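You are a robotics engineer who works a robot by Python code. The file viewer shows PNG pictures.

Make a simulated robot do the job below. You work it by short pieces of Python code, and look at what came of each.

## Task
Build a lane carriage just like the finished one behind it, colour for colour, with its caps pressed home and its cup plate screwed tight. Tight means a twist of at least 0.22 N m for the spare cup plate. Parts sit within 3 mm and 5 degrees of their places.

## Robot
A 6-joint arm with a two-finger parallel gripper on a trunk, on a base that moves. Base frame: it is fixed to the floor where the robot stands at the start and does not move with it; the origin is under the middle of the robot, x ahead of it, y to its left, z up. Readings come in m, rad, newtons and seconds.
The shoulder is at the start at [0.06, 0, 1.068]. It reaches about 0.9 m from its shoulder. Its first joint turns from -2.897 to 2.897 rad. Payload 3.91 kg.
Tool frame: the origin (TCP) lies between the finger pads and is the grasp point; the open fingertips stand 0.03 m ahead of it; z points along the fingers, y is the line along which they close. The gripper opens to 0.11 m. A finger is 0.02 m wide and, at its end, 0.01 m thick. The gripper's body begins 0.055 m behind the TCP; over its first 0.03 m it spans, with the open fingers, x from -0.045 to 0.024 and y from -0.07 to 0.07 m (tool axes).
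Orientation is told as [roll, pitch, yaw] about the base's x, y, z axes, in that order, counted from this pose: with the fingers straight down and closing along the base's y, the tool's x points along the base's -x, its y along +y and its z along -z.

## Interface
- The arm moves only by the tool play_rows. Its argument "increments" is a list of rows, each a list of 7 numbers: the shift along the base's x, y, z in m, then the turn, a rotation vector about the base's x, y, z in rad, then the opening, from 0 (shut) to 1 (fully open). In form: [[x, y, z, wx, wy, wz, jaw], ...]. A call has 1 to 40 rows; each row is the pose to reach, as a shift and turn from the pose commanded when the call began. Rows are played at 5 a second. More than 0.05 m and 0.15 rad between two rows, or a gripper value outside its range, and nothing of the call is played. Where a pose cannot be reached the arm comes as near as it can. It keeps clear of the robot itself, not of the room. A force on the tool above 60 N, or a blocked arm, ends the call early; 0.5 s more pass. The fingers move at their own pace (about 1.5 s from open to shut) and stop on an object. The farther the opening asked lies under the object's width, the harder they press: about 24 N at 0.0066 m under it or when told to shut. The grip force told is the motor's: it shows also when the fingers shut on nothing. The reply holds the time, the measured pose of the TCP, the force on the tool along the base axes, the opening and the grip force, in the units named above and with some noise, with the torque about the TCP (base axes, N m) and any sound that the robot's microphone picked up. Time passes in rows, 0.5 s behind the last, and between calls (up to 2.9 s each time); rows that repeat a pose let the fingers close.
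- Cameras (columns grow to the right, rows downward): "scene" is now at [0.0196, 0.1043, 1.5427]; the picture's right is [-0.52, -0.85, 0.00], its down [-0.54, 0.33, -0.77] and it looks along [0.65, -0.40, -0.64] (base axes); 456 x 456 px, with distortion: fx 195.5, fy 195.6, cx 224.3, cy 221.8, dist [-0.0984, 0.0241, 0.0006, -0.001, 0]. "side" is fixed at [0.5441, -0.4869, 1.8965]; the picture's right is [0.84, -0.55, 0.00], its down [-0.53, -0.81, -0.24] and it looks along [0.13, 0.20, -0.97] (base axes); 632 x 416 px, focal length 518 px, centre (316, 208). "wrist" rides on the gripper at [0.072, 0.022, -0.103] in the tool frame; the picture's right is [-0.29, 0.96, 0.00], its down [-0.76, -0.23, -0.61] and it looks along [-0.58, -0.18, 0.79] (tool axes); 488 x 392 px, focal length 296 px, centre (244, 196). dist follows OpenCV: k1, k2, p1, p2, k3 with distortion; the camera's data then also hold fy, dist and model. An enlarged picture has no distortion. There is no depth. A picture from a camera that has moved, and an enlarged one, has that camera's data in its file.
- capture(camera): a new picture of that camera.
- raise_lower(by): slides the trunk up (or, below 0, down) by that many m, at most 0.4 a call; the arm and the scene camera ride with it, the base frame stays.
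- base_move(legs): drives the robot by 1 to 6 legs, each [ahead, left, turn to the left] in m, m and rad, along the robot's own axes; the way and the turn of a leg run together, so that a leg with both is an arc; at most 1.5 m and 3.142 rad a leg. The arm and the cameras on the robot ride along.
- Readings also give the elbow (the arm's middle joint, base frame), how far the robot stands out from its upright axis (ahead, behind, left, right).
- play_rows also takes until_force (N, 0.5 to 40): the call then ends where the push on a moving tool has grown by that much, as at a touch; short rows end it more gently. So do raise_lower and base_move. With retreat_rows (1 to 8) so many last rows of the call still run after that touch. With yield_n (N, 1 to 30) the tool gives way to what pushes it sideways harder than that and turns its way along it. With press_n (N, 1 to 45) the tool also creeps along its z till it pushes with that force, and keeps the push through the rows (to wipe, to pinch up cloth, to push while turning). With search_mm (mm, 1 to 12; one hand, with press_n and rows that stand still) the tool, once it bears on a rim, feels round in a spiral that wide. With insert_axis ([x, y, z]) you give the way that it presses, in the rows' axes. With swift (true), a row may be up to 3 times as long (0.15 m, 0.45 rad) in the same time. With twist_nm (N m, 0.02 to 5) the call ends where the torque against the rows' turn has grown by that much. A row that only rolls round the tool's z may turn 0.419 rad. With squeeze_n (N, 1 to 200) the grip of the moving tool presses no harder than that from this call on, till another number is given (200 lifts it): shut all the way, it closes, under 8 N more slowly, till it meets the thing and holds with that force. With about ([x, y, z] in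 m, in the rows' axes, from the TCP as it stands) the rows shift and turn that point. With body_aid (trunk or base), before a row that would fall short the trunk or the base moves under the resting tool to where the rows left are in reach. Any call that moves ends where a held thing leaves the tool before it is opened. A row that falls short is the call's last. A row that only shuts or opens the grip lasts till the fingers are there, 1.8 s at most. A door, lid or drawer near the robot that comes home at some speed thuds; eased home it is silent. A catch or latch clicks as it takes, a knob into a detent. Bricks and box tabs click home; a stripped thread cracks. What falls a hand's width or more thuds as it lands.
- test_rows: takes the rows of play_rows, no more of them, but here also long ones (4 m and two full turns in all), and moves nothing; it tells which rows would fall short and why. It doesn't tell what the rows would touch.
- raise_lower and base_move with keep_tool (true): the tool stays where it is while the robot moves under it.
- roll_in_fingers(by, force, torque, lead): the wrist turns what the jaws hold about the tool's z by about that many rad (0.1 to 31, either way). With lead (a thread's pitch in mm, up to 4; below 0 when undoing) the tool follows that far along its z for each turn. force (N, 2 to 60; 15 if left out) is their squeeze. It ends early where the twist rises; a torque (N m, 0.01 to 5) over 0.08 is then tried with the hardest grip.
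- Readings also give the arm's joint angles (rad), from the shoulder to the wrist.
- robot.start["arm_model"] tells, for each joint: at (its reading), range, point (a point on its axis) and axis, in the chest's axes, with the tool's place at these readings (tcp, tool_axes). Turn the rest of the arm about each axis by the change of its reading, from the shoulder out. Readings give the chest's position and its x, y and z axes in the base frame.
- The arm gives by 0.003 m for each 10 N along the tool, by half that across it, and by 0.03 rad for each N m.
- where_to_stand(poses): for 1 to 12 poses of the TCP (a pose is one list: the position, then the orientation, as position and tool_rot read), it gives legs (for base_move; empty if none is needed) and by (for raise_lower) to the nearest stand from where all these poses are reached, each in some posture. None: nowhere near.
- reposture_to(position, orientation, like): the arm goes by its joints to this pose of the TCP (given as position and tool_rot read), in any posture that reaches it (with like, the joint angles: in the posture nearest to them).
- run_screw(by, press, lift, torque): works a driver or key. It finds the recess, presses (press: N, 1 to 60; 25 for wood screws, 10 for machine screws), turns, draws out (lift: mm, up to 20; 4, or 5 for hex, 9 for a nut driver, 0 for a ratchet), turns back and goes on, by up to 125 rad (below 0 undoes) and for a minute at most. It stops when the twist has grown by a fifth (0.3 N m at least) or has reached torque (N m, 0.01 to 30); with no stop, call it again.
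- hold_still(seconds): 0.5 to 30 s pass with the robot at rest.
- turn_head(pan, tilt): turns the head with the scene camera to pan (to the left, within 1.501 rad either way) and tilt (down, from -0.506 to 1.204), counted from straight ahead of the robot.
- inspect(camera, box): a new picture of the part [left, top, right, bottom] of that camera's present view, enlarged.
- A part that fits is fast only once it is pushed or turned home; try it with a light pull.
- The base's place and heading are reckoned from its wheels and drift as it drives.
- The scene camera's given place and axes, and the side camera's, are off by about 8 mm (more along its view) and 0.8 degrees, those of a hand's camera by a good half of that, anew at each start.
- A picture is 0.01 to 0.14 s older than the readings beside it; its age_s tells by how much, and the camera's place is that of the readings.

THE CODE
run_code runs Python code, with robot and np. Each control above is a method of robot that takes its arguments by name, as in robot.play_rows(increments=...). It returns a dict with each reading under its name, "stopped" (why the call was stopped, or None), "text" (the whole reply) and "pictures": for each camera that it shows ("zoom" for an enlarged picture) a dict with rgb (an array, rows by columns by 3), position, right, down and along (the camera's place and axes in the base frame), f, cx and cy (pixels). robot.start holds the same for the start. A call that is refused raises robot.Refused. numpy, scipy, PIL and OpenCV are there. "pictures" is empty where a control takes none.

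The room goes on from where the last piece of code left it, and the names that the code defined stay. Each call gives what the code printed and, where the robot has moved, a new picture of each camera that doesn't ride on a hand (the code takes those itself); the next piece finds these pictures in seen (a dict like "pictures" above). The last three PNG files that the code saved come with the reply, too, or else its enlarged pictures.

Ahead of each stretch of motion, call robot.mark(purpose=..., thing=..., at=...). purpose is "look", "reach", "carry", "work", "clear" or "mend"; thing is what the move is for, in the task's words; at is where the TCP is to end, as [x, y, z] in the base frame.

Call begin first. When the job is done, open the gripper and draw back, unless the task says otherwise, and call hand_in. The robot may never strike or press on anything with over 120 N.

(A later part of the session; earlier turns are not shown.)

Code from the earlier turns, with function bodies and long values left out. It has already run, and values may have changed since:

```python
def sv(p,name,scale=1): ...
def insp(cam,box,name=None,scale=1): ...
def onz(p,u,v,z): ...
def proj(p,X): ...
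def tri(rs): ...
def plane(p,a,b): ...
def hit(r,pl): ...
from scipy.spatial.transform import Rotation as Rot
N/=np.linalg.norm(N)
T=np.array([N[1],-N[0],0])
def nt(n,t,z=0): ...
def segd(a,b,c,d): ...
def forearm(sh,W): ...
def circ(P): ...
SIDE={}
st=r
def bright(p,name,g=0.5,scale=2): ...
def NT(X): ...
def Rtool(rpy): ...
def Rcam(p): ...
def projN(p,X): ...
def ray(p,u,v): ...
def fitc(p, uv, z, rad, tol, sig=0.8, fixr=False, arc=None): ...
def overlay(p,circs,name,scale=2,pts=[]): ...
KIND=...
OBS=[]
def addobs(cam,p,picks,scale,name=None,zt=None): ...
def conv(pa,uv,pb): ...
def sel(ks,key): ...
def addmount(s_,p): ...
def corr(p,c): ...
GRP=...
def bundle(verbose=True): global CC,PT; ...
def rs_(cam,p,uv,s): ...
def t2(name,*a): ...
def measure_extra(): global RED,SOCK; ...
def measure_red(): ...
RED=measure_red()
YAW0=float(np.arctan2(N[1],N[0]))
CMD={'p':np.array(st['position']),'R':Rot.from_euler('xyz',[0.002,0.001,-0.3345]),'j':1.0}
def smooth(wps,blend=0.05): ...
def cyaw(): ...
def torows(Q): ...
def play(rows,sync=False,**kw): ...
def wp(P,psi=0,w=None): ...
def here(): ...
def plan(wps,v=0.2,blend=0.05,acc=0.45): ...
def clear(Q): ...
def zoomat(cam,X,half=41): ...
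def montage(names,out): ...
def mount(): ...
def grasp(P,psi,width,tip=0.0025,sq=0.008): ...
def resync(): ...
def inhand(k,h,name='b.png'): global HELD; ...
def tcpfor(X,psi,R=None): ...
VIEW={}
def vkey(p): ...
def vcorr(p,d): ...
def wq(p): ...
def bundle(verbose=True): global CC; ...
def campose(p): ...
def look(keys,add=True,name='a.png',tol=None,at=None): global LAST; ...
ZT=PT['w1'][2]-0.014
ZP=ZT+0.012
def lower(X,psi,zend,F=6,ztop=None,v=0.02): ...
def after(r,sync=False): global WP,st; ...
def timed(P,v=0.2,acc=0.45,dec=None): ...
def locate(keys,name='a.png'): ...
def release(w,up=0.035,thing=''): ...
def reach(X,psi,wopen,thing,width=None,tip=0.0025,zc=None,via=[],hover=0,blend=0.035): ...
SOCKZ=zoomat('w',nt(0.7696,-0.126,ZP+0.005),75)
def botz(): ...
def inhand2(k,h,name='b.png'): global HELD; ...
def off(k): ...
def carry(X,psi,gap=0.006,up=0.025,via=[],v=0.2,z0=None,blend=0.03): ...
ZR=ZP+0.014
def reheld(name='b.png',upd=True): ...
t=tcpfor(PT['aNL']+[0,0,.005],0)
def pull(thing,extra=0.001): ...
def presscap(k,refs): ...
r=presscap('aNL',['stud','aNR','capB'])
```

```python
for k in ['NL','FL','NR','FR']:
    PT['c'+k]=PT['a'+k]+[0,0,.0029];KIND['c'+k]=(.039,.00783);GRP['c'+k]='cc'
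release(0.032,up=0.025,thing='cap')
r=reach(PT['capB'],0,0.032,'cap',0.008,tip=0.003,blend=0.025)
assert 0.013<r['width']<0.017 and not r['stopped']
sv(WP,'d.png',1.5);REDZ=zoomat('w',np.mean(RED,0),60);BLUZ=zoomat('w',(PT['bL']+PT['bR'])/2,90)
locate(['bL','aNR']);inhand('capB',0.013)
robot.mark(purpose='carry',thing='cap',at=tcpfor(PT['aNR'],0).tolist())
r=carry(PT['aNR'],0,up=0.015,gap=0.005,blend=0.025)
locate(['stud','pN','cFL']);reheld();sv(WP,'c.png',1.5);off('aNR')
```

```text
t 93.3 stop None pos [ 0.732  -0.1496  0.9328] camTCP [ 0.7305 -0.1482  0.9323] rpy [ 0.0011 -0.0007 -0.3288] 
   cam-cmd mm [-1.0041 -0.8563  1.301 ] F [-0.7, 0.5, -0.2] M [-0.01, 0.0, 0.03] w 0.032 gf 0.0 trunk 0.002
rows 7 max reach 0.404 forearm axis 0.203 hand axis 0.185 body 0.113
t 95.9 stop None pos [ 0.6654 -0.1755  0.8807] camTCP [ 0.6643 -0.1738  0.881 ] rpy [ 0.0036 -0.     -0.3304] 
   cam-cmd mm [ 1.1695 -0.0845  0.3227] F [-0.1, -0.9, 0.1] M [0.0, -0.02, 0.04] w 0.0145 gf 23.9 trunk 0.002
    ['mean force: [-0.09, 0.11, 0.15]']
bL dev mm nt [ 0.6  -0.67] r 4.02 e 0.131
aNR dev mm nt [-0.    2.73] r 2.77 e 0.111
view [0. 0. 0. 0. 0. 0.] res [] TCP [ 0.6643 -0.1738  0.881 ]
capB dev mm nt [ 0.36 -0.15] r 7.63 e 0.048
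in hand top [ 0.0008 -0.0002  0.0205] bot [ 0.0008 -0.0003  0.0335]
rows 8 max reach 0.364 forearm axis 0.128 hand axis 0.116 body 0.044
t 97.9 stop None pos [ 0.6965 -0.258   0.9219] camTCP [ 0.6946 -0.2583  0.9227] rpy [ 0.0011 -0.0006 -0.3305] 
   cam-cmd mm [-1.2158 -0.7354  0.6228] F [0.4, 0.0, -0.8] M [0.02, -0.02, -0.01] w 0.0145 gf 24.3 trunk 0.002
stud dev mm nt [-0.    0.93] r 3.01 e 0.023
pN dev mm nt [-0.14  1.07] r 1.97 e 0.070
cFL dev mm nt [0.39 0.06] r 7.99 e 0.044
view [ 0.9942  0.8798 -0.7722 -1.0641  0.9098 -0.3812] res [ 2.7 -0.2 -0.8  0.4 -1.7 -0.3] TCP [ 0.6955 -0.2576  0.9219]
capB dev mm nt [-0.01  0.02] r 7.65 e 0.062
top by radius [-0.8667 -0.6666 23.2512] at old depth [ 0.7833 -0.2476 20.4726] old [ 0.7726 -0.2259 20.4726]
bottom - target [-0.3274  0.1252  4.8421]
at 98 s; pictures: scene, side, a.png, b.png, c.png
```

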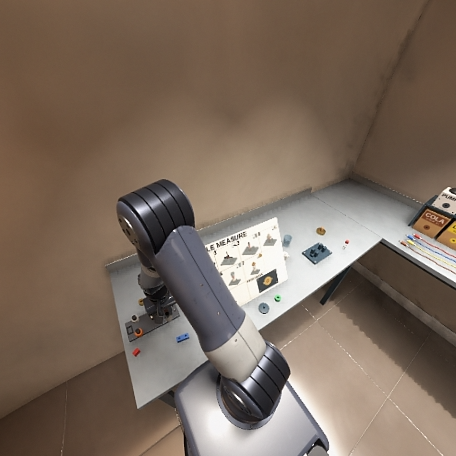

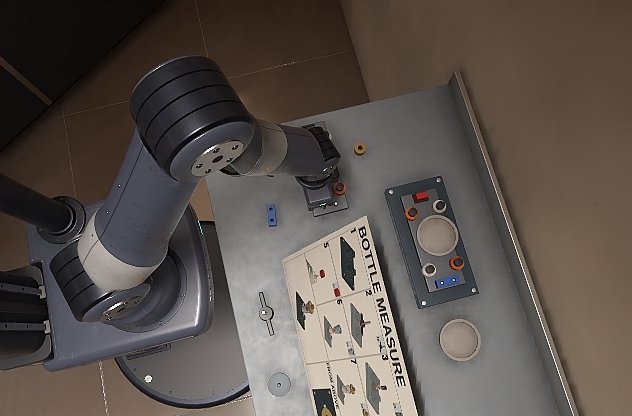

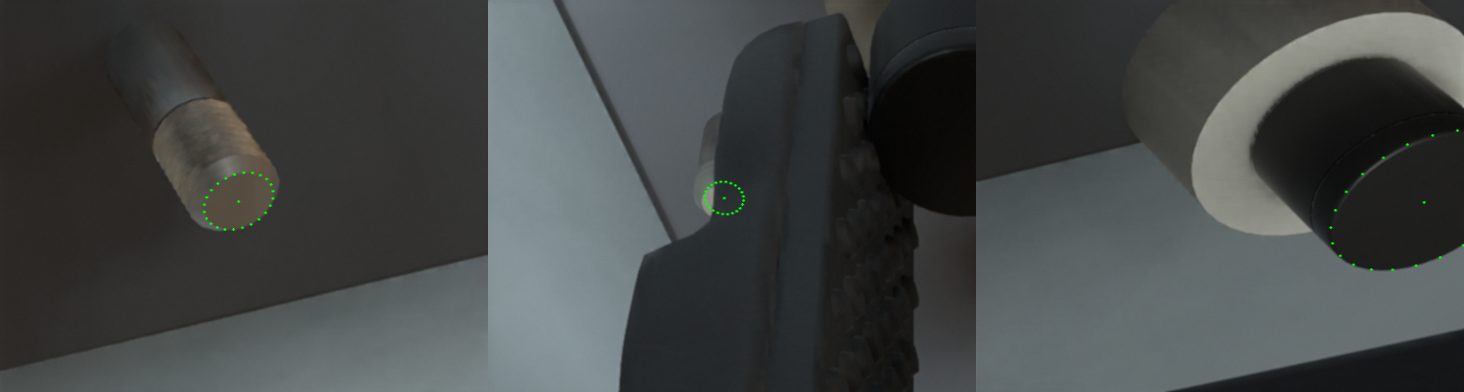

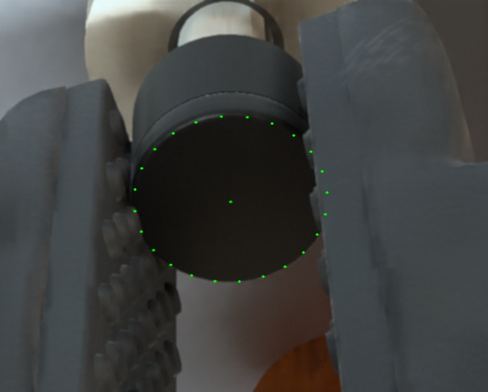

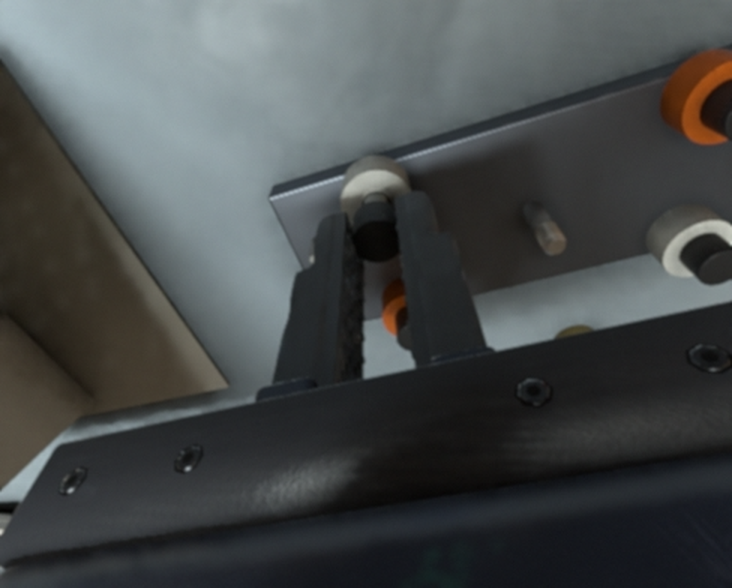

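```python
vk=vkey(WP);OBS[:]=[o for o in OBS if not(o[0]=='w' and vkey(o[1])==vk)];VIEW.pop(vk)
locate(['stud']);off('aNR')
robot.mark(purpose='work',thing='cap',at=tcpfor(np.r_[PT['aNR'][:2],ZR],0).tolist())
r=lower(PT['aNR'],0,ZR-0.0055,F=22,v=0.01,ztop=PT['aNR'][2]-0.001)
locate(['stud']);off('aNR')
if 'snap' in r['text'] and not r['stopped']:
    a=campose(WP)[0][2]-CMD['p'][2];b=r['wrist_force'][2]/2800;print(a,b)
    r=pull('cap',extra=(a+b)/2-a+0.0013);locate(['stud']);off('aNR')
sv(WP,'c.png',1.5)
```

```text
stud dev mm nt [-0.    0.94] r 3.01 e 0.021
view [ 0.1564  0.8109  0.1576  0.2518 -0.0866  0.1958] res [ 0.1 -0. ] TCP [ 0.6948 -0.2575  0.9229]
bottom - target [-1.0146  0.2071  5.7738]
t 100.6 stop None pos [ 0.6961 -0.2585  0.907 ] camTCP [ 0.6947 -0.2583  0.9069] rpy [ 0.0021 -0.0007 -0.3309] 
   cam-cmd mm [-1.071  -0.7413  5.227 ] F [-2.1, -2.2, 16.6] M [-0.04, 0.12, -0.06] w 0.0151 gf 23.6 trunk 0.002
    ['heard: snap']
bottom at [ -0.7688   1.0206 873.4289]
stud dev mm nt [-1.04  0.75] r 3.00 e 0.027
view [ 0.6216  0.3233  0.5785  0.0912 -0.3104  0.0755] res [0.1 0.1] TCP [ 0.6954 -0.258   0.9075]
bottom - target [-0.2479  0.4824 -9.5993]
0.005820561599948704 0.005928571428571429
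dz 0.007174566514260066
t 101.9 stop None pos [ 0.6961 -0.2585  0.907 ] camTCP [ 0.6948 -0.2583  0.9069] rpy [ 0.0013  0.0009 -0.3302] 
   cam-cmd mm [-1.0274 -0.7279 -1.9469] F [-2.1, -1.0, -4.8] M [-0.03, 0.06, 0.01] w 0.0149 gf 23.9 trunk 0.002
    ['mean force: [-2.02, -1.09, -4.51]']
stud dev mm nt [-1.01  0.72] r 3.00 e 0.024
view [ 0.6005  0.3056  0.5574  0.0863 -0.2994  0.0711] res [0.1 0.1] TCP [ 0.6954 -0.258   0.9075]
bottom - target [-0.2811  0.5103 -9.6187]
at 102 s; pictures: scene, side, a.png, c.png
```

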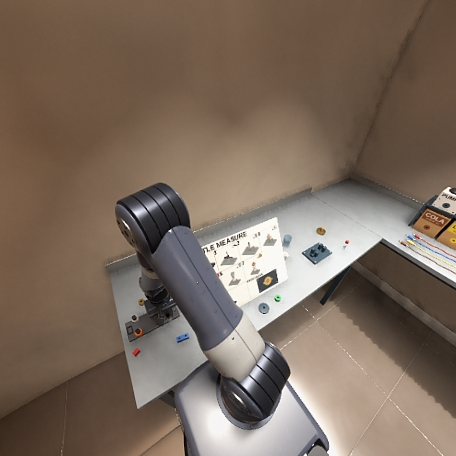

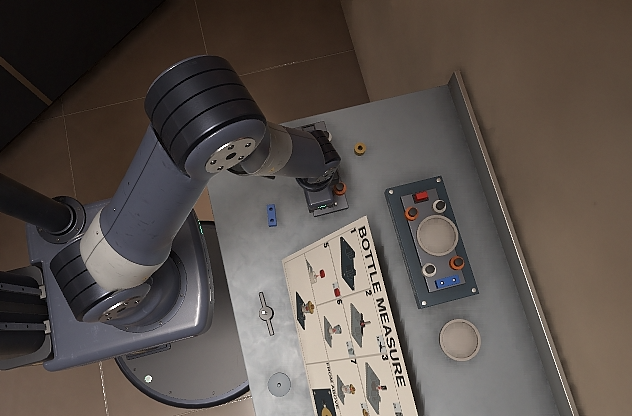

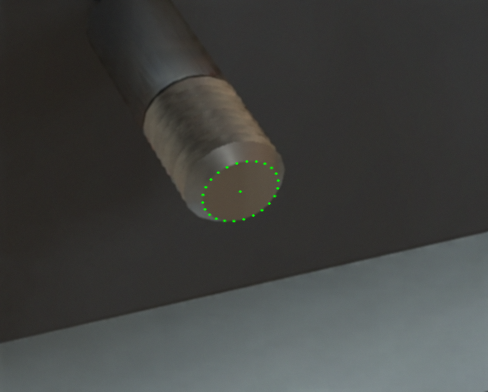

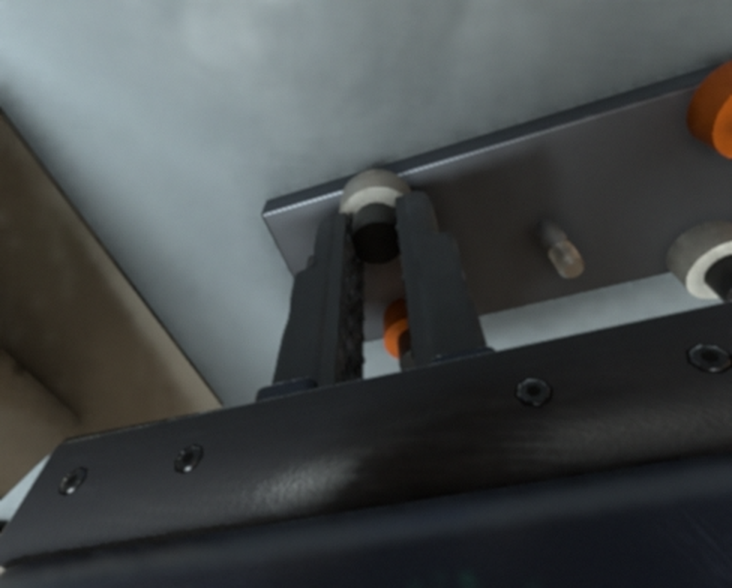

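```python
release(0.032,up=0.025,thing='cap')
bc=(PT['bL']+PT['bR'])/2;d=PT['bR']-PT['bL'];psiB=np.arctan2(d[1],d[0])-YAW0;print(np.degrees(psiB),np.linalg.norm(d))
r=reach(bc,psiB,0.034,'blue bar',0.008,tip=0.004,blend=0.02,via=[wp(nt(0.69,0.012,0.94),psiB*.5)])
sv(WP,'c.png',2)
KIND['bL']=KIND['bR']=(.016,.0038)
o=look(['bL','bR'],add=False);P,R=campose(WP);print(R.T@(o['bL']-P),R.T@(o['bR']-P))
```

```text
t 104.2 stop None pos [ 0.6972 -0.2597  0.9333] camTCP [ 0.6955 -0.2576  0.9336] rpy [ 0.0012  0.0002 -0.3307] 
   cam-cmd mm [0.1107 0.4178 1.0823] F [-1.1, -0.5, -0.2] M [0.03, 0.01, 0.01] w 0.032 gf 0.1 trunk 0.001
-98.4436202903562 0.023966941599928245
rows 17 max reach 0.361 forearm axis 0.131 hand axis 0.098 body 0.039
t 108.7 stop None pos [ 0.6042 -0.2441  0.8823] camTCP [ 0.6016 -0.2441  0.8818] rpy [ 0.0036 -0.0053 -2.0469] 
   cam-cmd mm [ 0.1857 -0.0405  0.1038] F [-0.1, 0.0, 0.1] M [-0.03, 0.01, 0.03] w 0.0151 gf 24.3 trunk 0.001
    ['mean force: [0.04, -0.02, 0.31]']
bL dev mm nt [-0.44  2.56] r 3.46 e 0.028
bR dev mm nt [-0.43  2.86] r 3.55 e 0.040
[ 0.0094 -0.0003  0.0182] [-0.0148 -0.0003  0.0183]
at 109 s; pictures: scene, side, c.png, a.png
```

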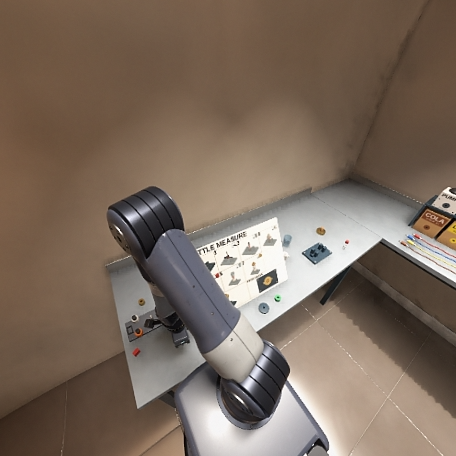

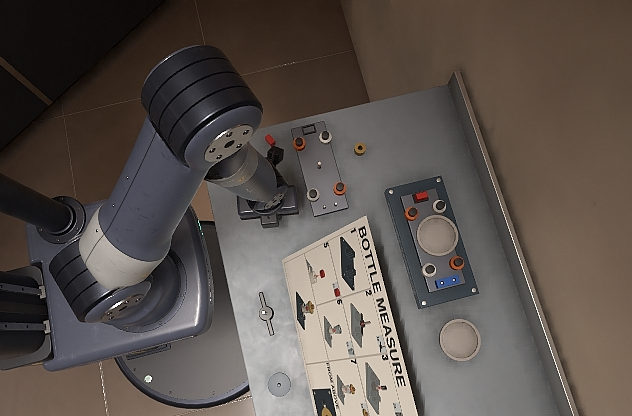

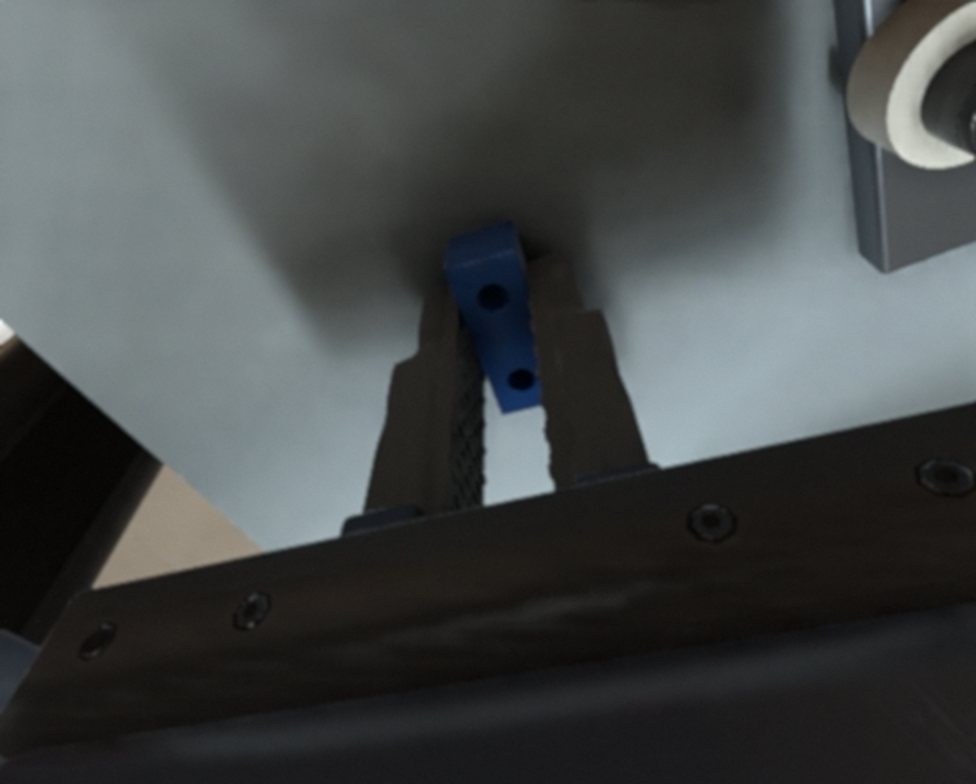

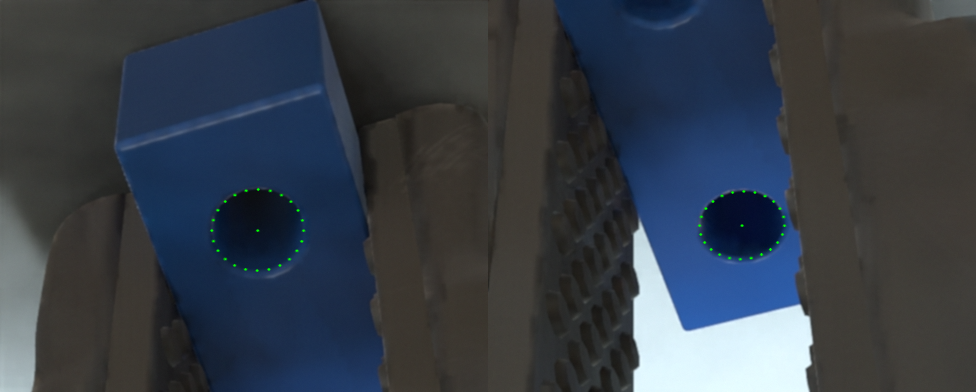

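```python
def blueheld():
    global HELD
    P,R=campose(WP);c=R.T@(wq(WP)['position']-P);h=[]
    for k,x in [('bL',.0094),('bR',-.0148)]:
        o=look([k],add=False,at=P+R@[x,-.0003,.0182],name='/tmp/x.png');h.append(R.T@(o[k]-P))
    s_=0.024/np.linalg.norm(h[0]-h[1]);h=[c+(x-c)*s_ for x in h];m=(h[0]+h[1])/2
    HELD={'k':'blue','top':m,'bot':m+[0,0,.0157],'holes':h};print('holes',h)
KIND['bL']=KIND['bR']=(.016,.0035)
blueheld()
PT['pins']=(PT['pN']+PT['pF'])/2;d=PT['aFL']+PT['aNL']-PT['aFR']-PT['aNR'];psiP=np.arctan2(d[1],d[0])-np.pi/2-YAW0;print(psiP)
robot.mark(purpose='carry',thing='blue bar',at=tcpfor(np.r_[PT['pins'][:2],ZP],psiP).tolist())
r=carry(PT['pins'],psiP,gap=0.005,up=0.03,blend=0.02,via=[wp(nt(0.69,0.03,0.943),psiB*.25)])
locate(['stud','cFL','cNR','brass']);blueheld();off('pins');sv(WP,'c.png',2)
```

```text
bL dev mm nt [ 0.02 -0.04] r 3.47 e 0.027
bR dev mm nt [ 0.06 -0.1 ] r 3.53 e 0.047
holes [array([ 0.0098, -0.0002,  0.0175]), array([-0.0142, -0.0002,  0.0175])]
-0.0034351715838966124
rows 18 max reach 0.379 forearm axis 0.090 hand axis 0.086 body 0.014
t 112.6 stop None pos [ 0.7115 -0.2957  0.9099] camTCP [ 0.7117 -0.2937  0.9089] rpy [-0.0008 -0.0002 -0.3402] 
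   cam-cmd mm [ 1.6493  0.6715 -1.9899] F [-0.1, 0.4, 0.2] M [0.04, 0.0, -0.02] w 0.0151 gf 23.5 trunk 0.001
stud dev mm nt [-0.56  0.6 ] r 2.97 e 0.020
cFL dev mm nt [ 2.91 -1.77] r 7.86 e 0.298
cNR dev mm nt [0.06 0.07] r 7.85 e 0.042
brass dev mm nt [-1.4  -3.83] r 11.73 e 0.241
view [-0.3556  0.0832  1.0666  0.4084 -0.3887 -1.0737] res [ 0.2  1.3 -0.2 -1.3] TCP [ 0.7113 -0.2936  0.91  ]
bL dev mm nt [-0.03 -0.02] r 3.51 e 0.038
bR dev mm nt [-0.22 -0.08] r 3.39 e 0.043
holes [array([ 0.0094, -0.0003,  0.0182]), array([-0.0146, -0.0002,  0.0182])]
bottom - target [ 1.3626 -0.9906  3.4169]
at 113 s; pictures: scene, side, a.png, x.png, c.png
```

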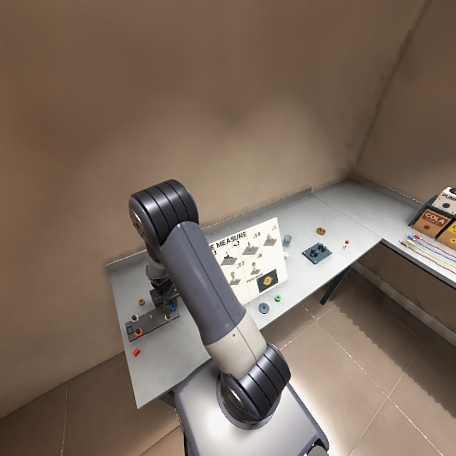

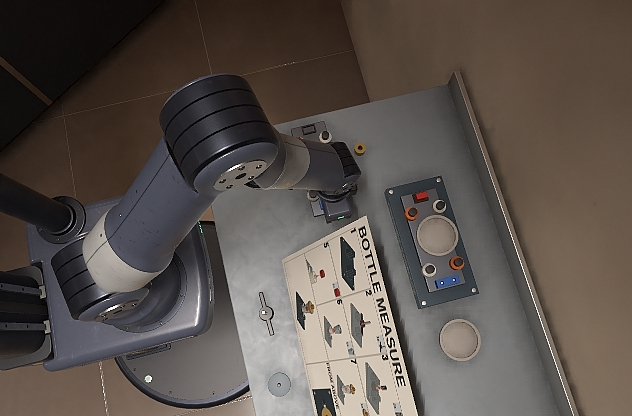

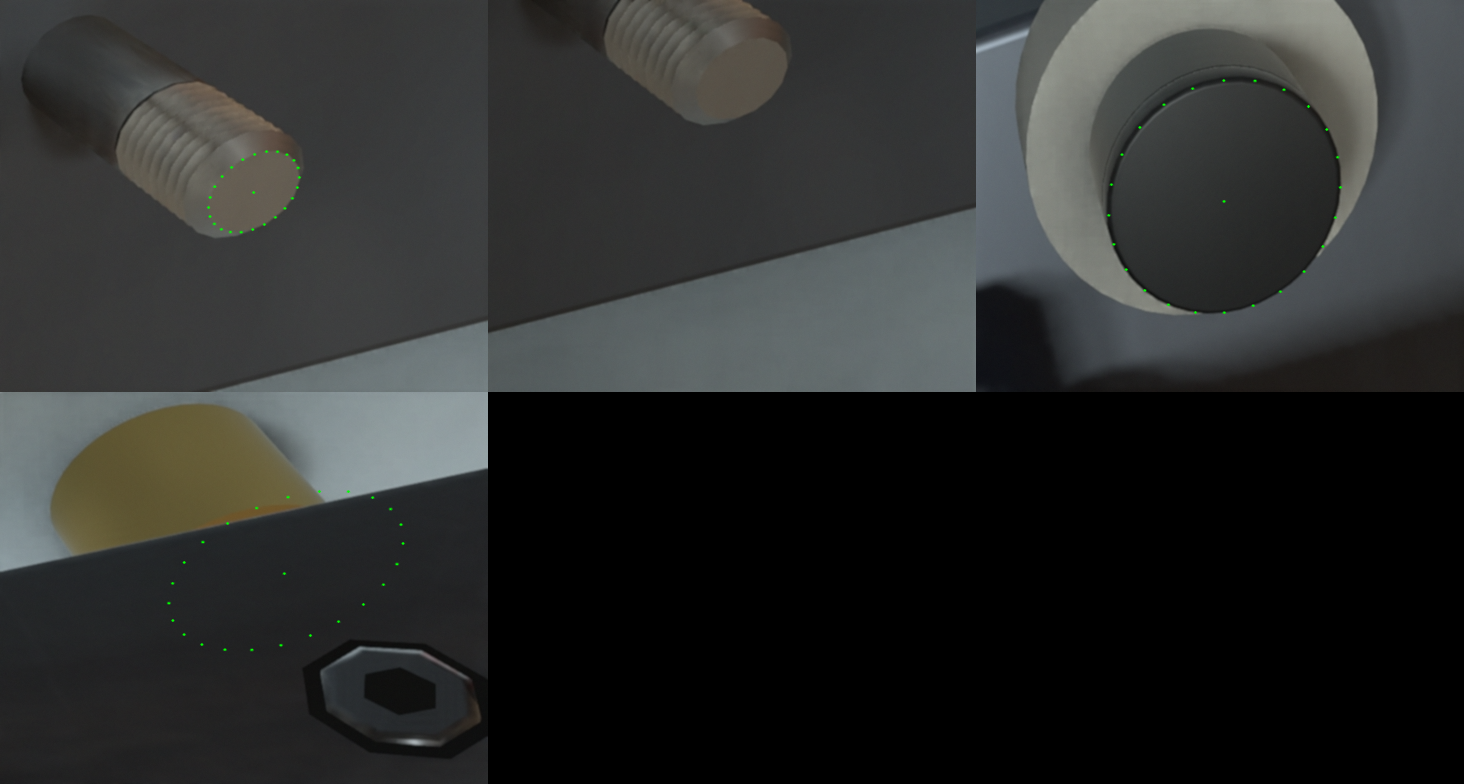

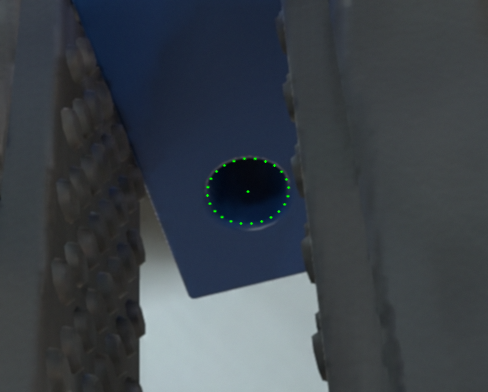

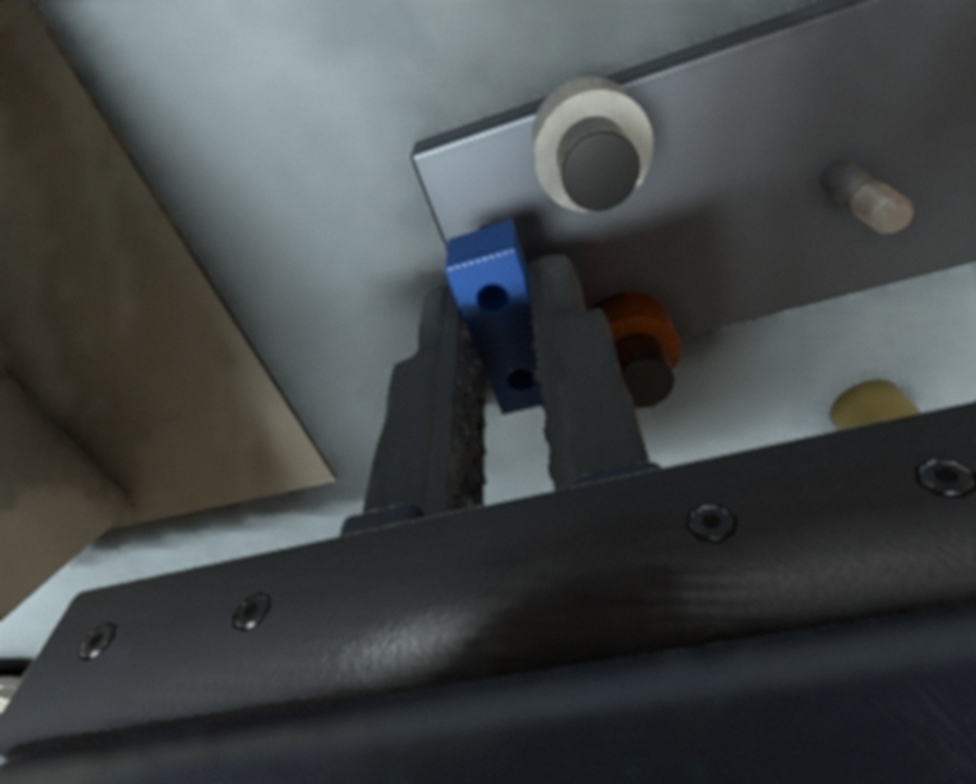

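```python
HELD['bot']=HELD['bot']+np.array([.0002,0,-.0003])
r=lower(PT['pins'],psiP,ZP-0.0015,F=6,v=0.012,ztop=PT['pins'][2]-0.0015)
locate(['stud','cNR']);off('pins');bright(zoomat('w',PT['pins'],70),'c.png',0.6,2)
```

```text
t 115.2 stop stopped in row 9: the force on the tool changed by as much as was aske pos [ 0.7101 -0.297   0.8929] camTCP [ 0.709  -0.2946  0.8941] rpy [-0.0005  0.002  -0.3373] 
   cam-cmd mm [-0.8867 -0.4194  2.2777] F [0.8, 1.5, -0.8] M [0.04, -0.01, 0.0] w 0.0151 gf 24.3 trunk 0.002
    ["stopped in row 9: the force on the tool changed by as much as was asked; the commanded pose now lies on the row's line, as far along as the tool got"]
bottom at [ -0.7825   0.6802 860.4743]
stud dev mm nt [-0.75 -0.21] r 3.01 e 0.020
cNR dev mm nt [-0.32  0.18] r 7.96 e 0.073
view [ 0.6752 -0.0425 -0.4745  0.3952 -0.4662 -2.0389] res [-0.5  2.   0.6 -2. ] TCP [ 0.7096 -0.2947  0.8936]
bottom - target [ -0.1342   0.5816 -12.6882]
at 115 s; pictures: scene, side, a.png, c.png
```

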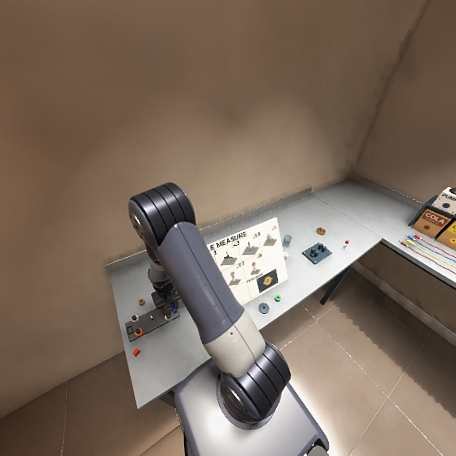

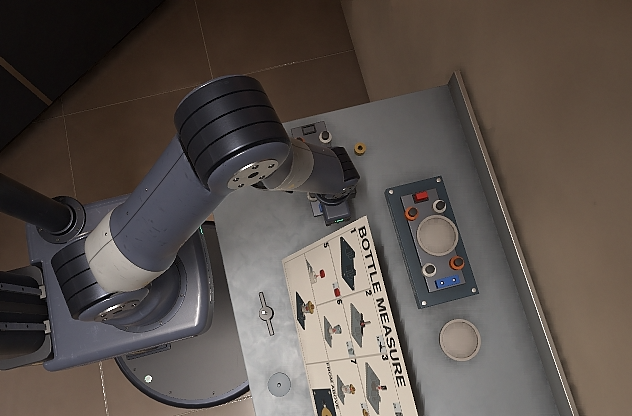

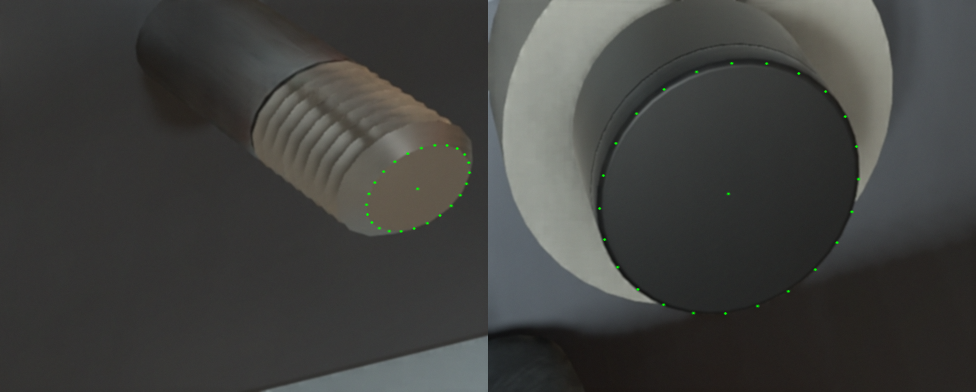

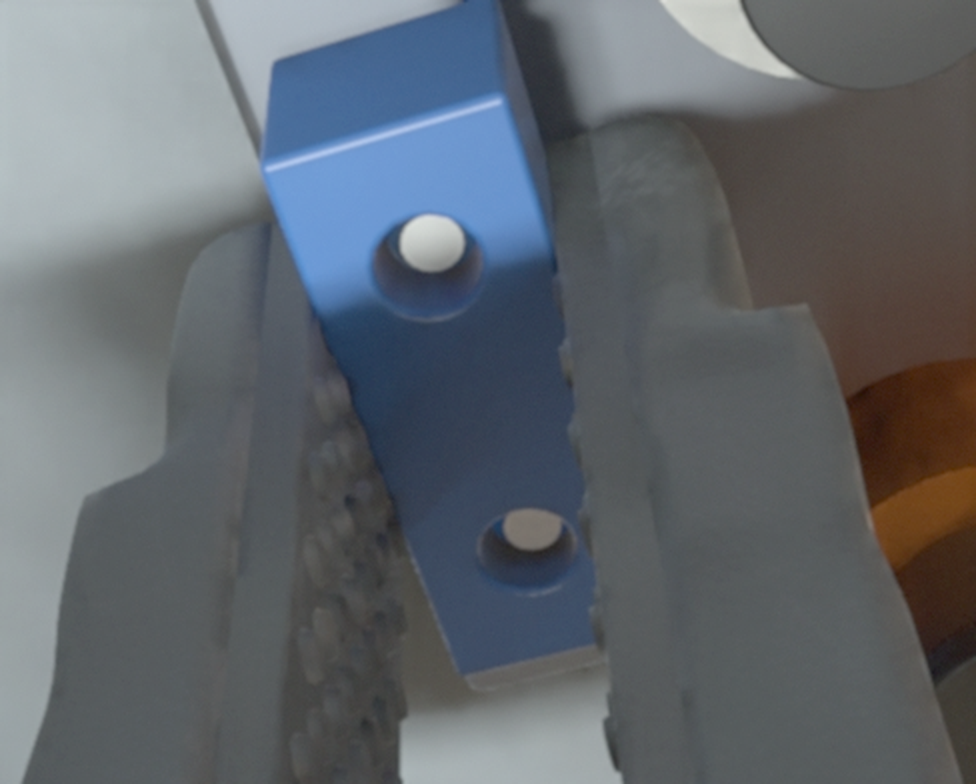

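```python
RED=measure_red()
q=corr(SIDE['near'],CC['side']);HR=0.020
RC=np.array([onz(q,u/2,v/2,ZT+HR) for u,v in [(528,143),(606,231),(556,269),(478,183)]]);rc=RC.mean(0);d=RC[1]+RC[2]-RC[0]-RC[3]
psiR=np.arctan2(d[1],d[0])-YAW0;print(NT(rc),np.degrees(psiR),np.linalg.norm(d)/2,np.linalg.norm(RC[0]+RC[1]-RC[2]-RC[3])/2)
q=wq(SOCKZ)
for h in (.005,.006):
    O=np.array([NT(onz(q,u/2,v/2,ZP+h)) for u,v in [(306,222),(621,118),(682,571),(408,650)]]);I=np.array([NT(onz(q,u/2,v/2,ZP+h)) for u,v in [(362,250),(579,180),(636,544),(440,600)]])
    print(h,O.mean(0),I.mean(0),'\n',O,'\n',I)
release(0.026,up=0.036,thing='blue bar')
r=reach(rc,psiR,0.030,'red block',0.008,tip=0.009,blend=0.03,zc=0.935)
sv(WP,'c.png',2);RZ=zoomat('w',rc,60);bright(RZ,'b.png',0.6,2)
```

```text
red1 [ 0.6909 -0.0926  0.867 ] [ 0.6836 -0.1363  0.867 ] [0.07 0.19 0.16]
red2 [ 0.6934 -0.1139  0.8666] [ 0.6929 -0.117   0.8666] [0.17 0.21 0.34]
red3 [ 0.6825 -0.1154  0.869 ] [ 0.6831 -0.1119  0.869 ] [0.29 0.95 0.66]
red4 [ 0.68   -0.0945  0.8691] [ 0.6739 -0.1309  0.8691] [0.52 0.8  0.28]
[ 0.6834 -0.1239  0.8677] -63.76613723821191 0.02152372276556264 0.011337859619700045
0.005 [ 0.7701 -0.1263  0.8647] [ 0.77   -0.1263  0.8647] 
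 [[ 0.7557 -0.1167  0.8647]
 [ 0.7558 -0.1359  0.8647]
 [ 0.7845 -0.1357  0.8647]
 [ 0.7845 -0.1167  0.8647]] 
 [[ 0.7582 -0.1196  0.8647]
 [ 0.7584 -0.133   0.8647]
 [ 0.7817 -0.133   0.8647]
 [ 0.7816 -0.1196  0.8647]]
0.006 [ 0.7698 -0.1262  0.8657] [ 0.7696 -0.1262  0.8657] 
 [[ 0.7555 -0.1167  0.8657]
 [ 0.7555 -0.1358  0.8657]
 [ 0.7841 -0.1355  0.8657]
 [ 0.784  -0.1167  0.8657]] 
 [[ 0.758  -0.1196  0.8657]
 [ 0.7581 -0.1329  0.8657]
 [ 0.7813 -0.1329  0.8657]
 [ 0.7812 -0.1195  0.8657]]
t 116.6 stop None pos [ 0.7099 -0.2964  0.9303] camTCP [ 0.7097 -0.296   0.9298] rpy [-0.0002  0.0012 -0.328 ] 
   cam-cmd mm [ 0.0698 -1.3073  0.2162] F [-0.3, 0.1, 0.4] M [0.05, -0.01, 0.01] w 0.0262 gf 0.1 trunk 0.002
rows 13 max reach 0.383 forearm axis 0.096 hand axis 0.089 body 0.018
t 120.3 stop None pos [ 0.6888 -0.1038  0.8859] camTCP [ 0.6869 -0.1029  0.8854] rpy [ 0.0006 -0.0035 -1.4417] 
   cam-cmd mm [ 0.2521  1.2727 -1.2633] F [0.1, 1.0, 0.2] M [-0.01, -0.02, 0.03] w 0.011 gf 23.9 trunk 0.002
    ['mean force: [0.09, -0.17, 0.21]']
at 120 s; pictures: scene, side, c.png, b.png
```

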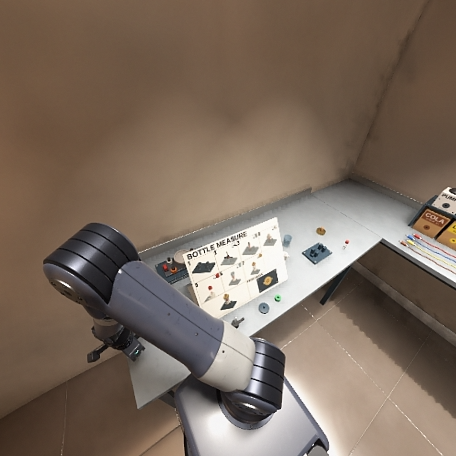

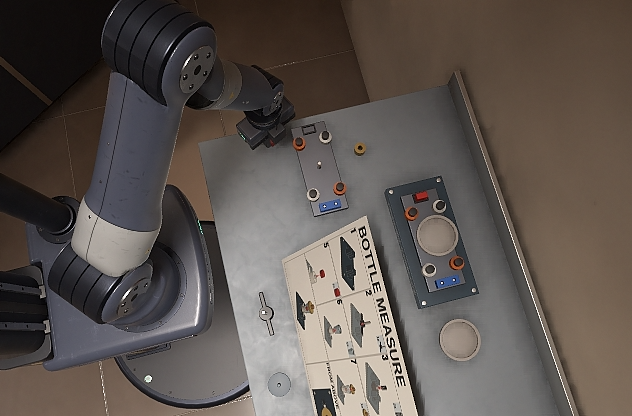

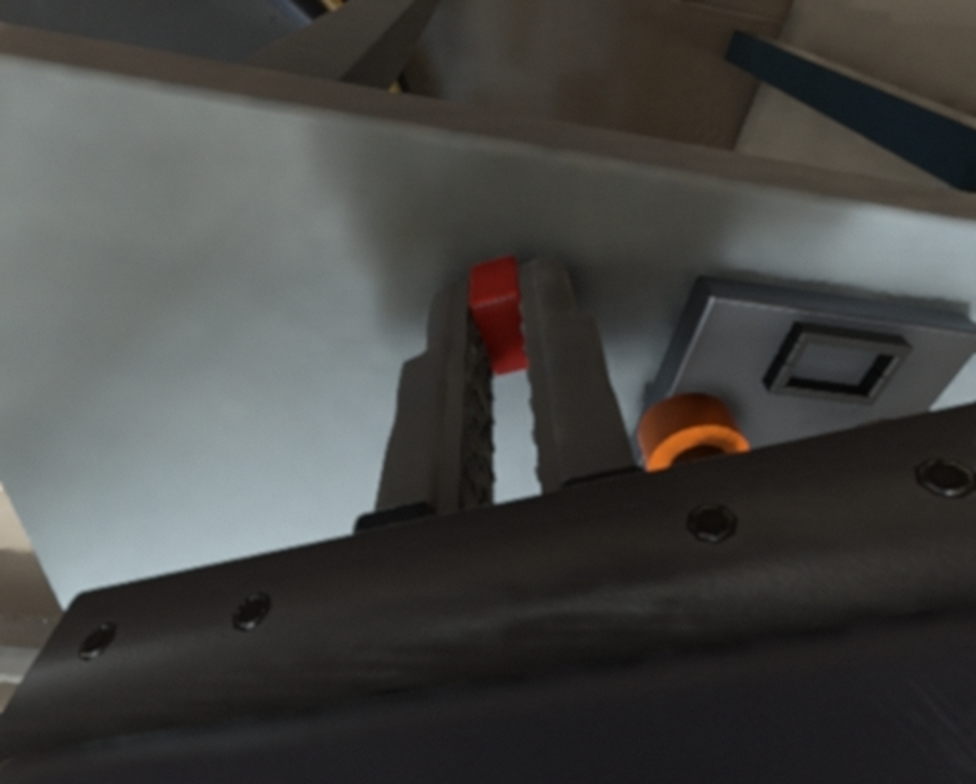

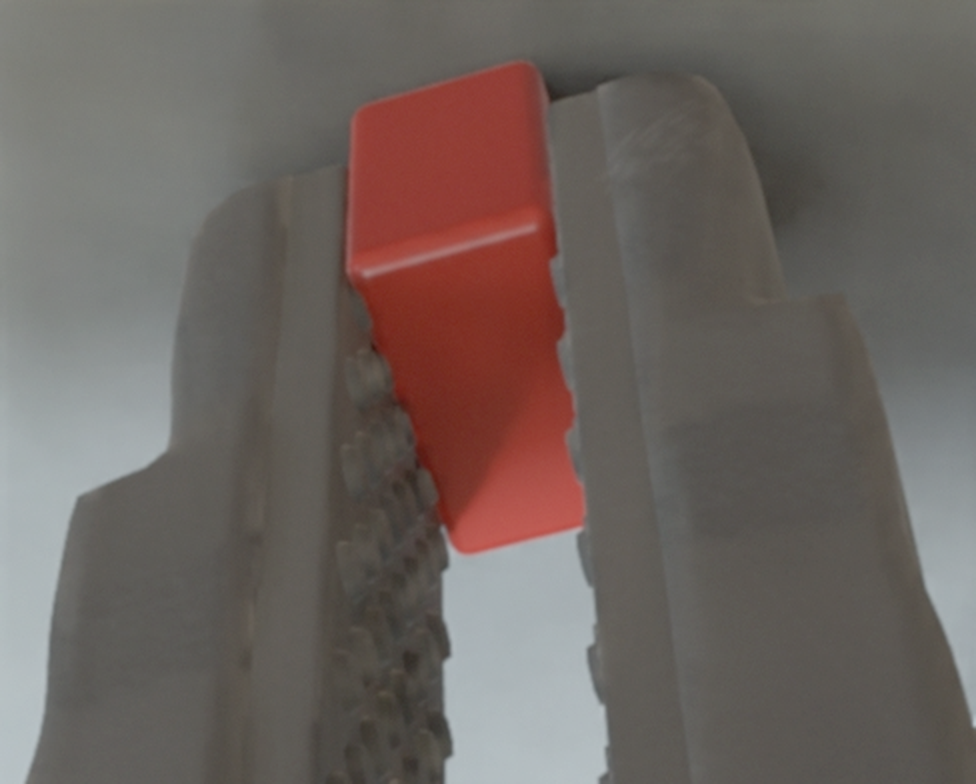

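```python
P,R=campose(WP);q=wq(RZ)
def edge_x(q,uv,z,sgn,rr=0.001):
    o,d=ray(q,uv[0]/2,uv[1]/2);o=R.T@(o-P);d=R.T@d;x=o[0]+d[0]*(z-o[2])/d[2]
    return x-sgn*rr*np.hypot(d[0],d[2])/d[2]
for z0 in (.016,.017,.0177,.0185,.0195):
    print(z0,[round(1e3*(edge_x(q,uv,z0+.019,1)-.01),2) for uv in [(380,98),(510,62)]],[round(1e3*(edge_x(q,uv,z0+.001,-1)+.01),2) for uv in [(480,552),(575,528)]])
SZ2=zoomat('w',nt(0.7696,-0.126,ZP+0.005),50);bright(SZ2,'c.png',0.6,2)
SK=nt(0.7698,-0.1262,ZP+0.0055);EP=Rot.from_euler('z',psiP)
def sockpts(h=0.0055): return [nt(0.7698,-0.1262,ZP+h)+EP.apply(N*a*.0143+T*b*.0095) for a in (-1,1) for b in (-1,1)]
overlay(wq(SZ2),[],'b.png',2,sockpts());print([2*projN(wq(SZ2),x) for x in sockpts()])
```

```text
0.016 [np.float64(-0.44), np.float64(-0.55)] [np.float64(0.19), np.float64(0.19)]
0.017 [np.float64(-0.9), np.float64(-1.0)] [np.float64(-0.53), np.float64(-0.52)]
0.0177 [np.float64(-1.22), np.float64(-1.32)] [np.float64(-1.03), np.float64(-1.02)]
0.0185 [np.float64(-1.58), np.float64(-1.69)] [np.float64(-1.6), np.float64(-1.59)]
0.0195 [np.float64(-2.04), np.float64(-2.15)] [np.float64(-2.31), np.float64(-2.31)]
[array([340.0116, 208.7407]), array([163.1736, 509.9566]), array([872.5088, 284.8334]), array([659.1951, 574.7203])]
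at 120 s; pictures: c.png, b.png
```

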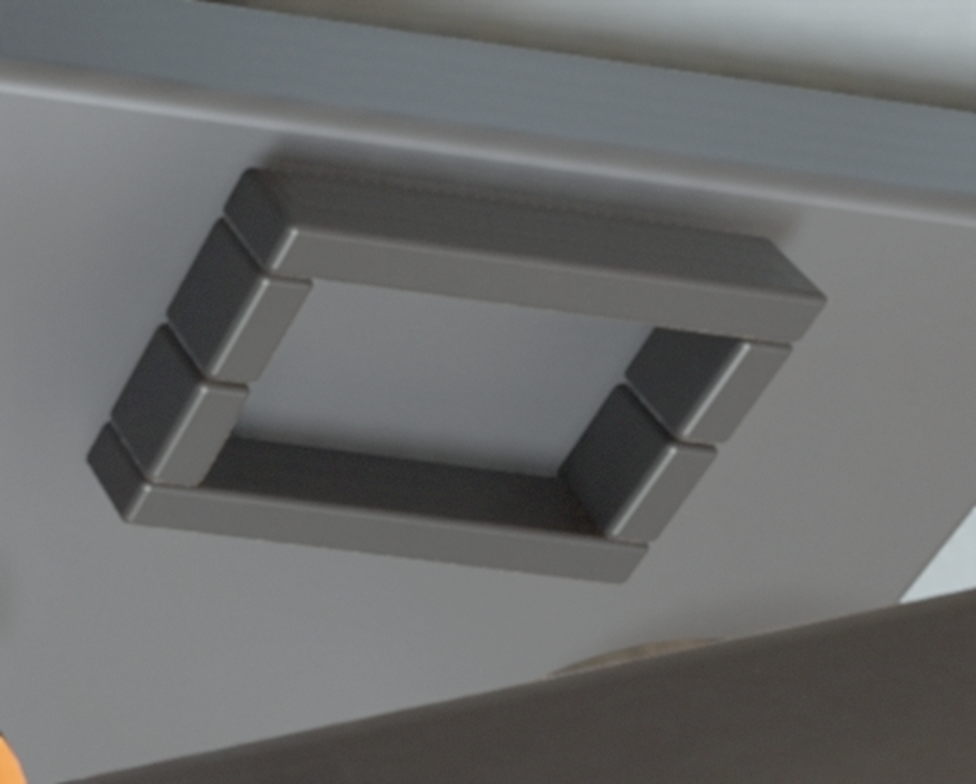

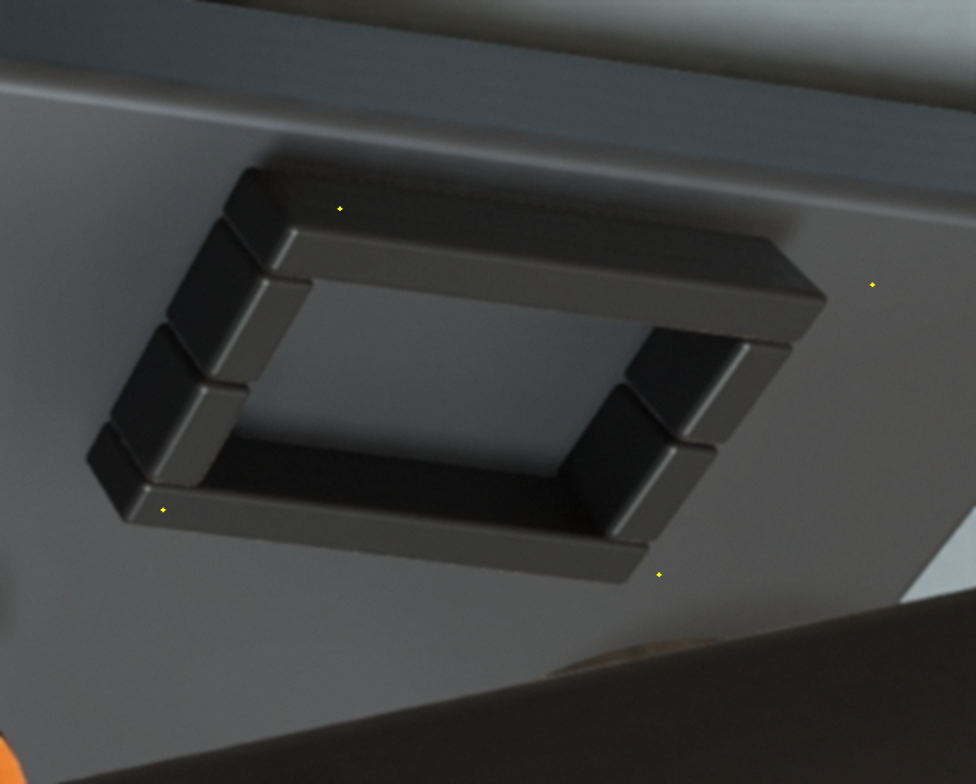

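```python
HELD={'k':'red','top':np.array([-.0014,-.0002,.0182]),'bot':np.array([-.0014,-.0002,.0382])}
PT['sock']=nt(0.7699,-0.1262,ZP+0.0055)
robot.mark(purpose='carry',thing='red block',at=tcpfor(np.r_[PT['sock'][:2],ZP],psiP).tolist())
r=carry(PT['sock'],psiP,gap=0.006,up=0.028,blend=0.018,via=[wp(nt(0.72,-0.13,0.938),psiR*.3)])
locate(['stud','cNL','cFR']);off('sock');sv(WP,'c.png',2)
RZ=zoomat('w',PT['sock']+[0,0,.01],60);bright(RZ,'b.png',0.6,2)
```

```text
rows 14 max reach 0.451 forearm axis 0.251 hand axis 0.259 body 0.183
t 123.4 stop None pos [ 0.7696 -0.1308  0.9099] camTCP [ 0.7673 -0.129   0.9107] rpy [ 0.0009  0.0006 -0.3363] 
   cam-cmd mm [-0.6703  0.3746  1.3377] F [-0.7, -0.3, -0.4] M [0.0, -0.01, 0.0] w 0.011 gf 23.6 trunk 0.002
stud dev mm nt [-0.82  0.86] r 3.03 e 0.019
cNL dev mm nt [-1.08  0.87] r 7.92 e 0.039
cFR dev mm nt [0.16 1.82] r 7.99 e 0.002
view [ 1.4744 -0.1205 -0.6281  1.7188 -0.1727 -2.5481] res [-0.9  2.2  1.5  0.5 -0.5 -2.6] TCP [ 0.7687 -0.1291  0.91  ]
bottom - target [ 0.5438 -0.5811  6.6416]
at 123 s; pictures: scene, side, a.png, c.png, b.png
```

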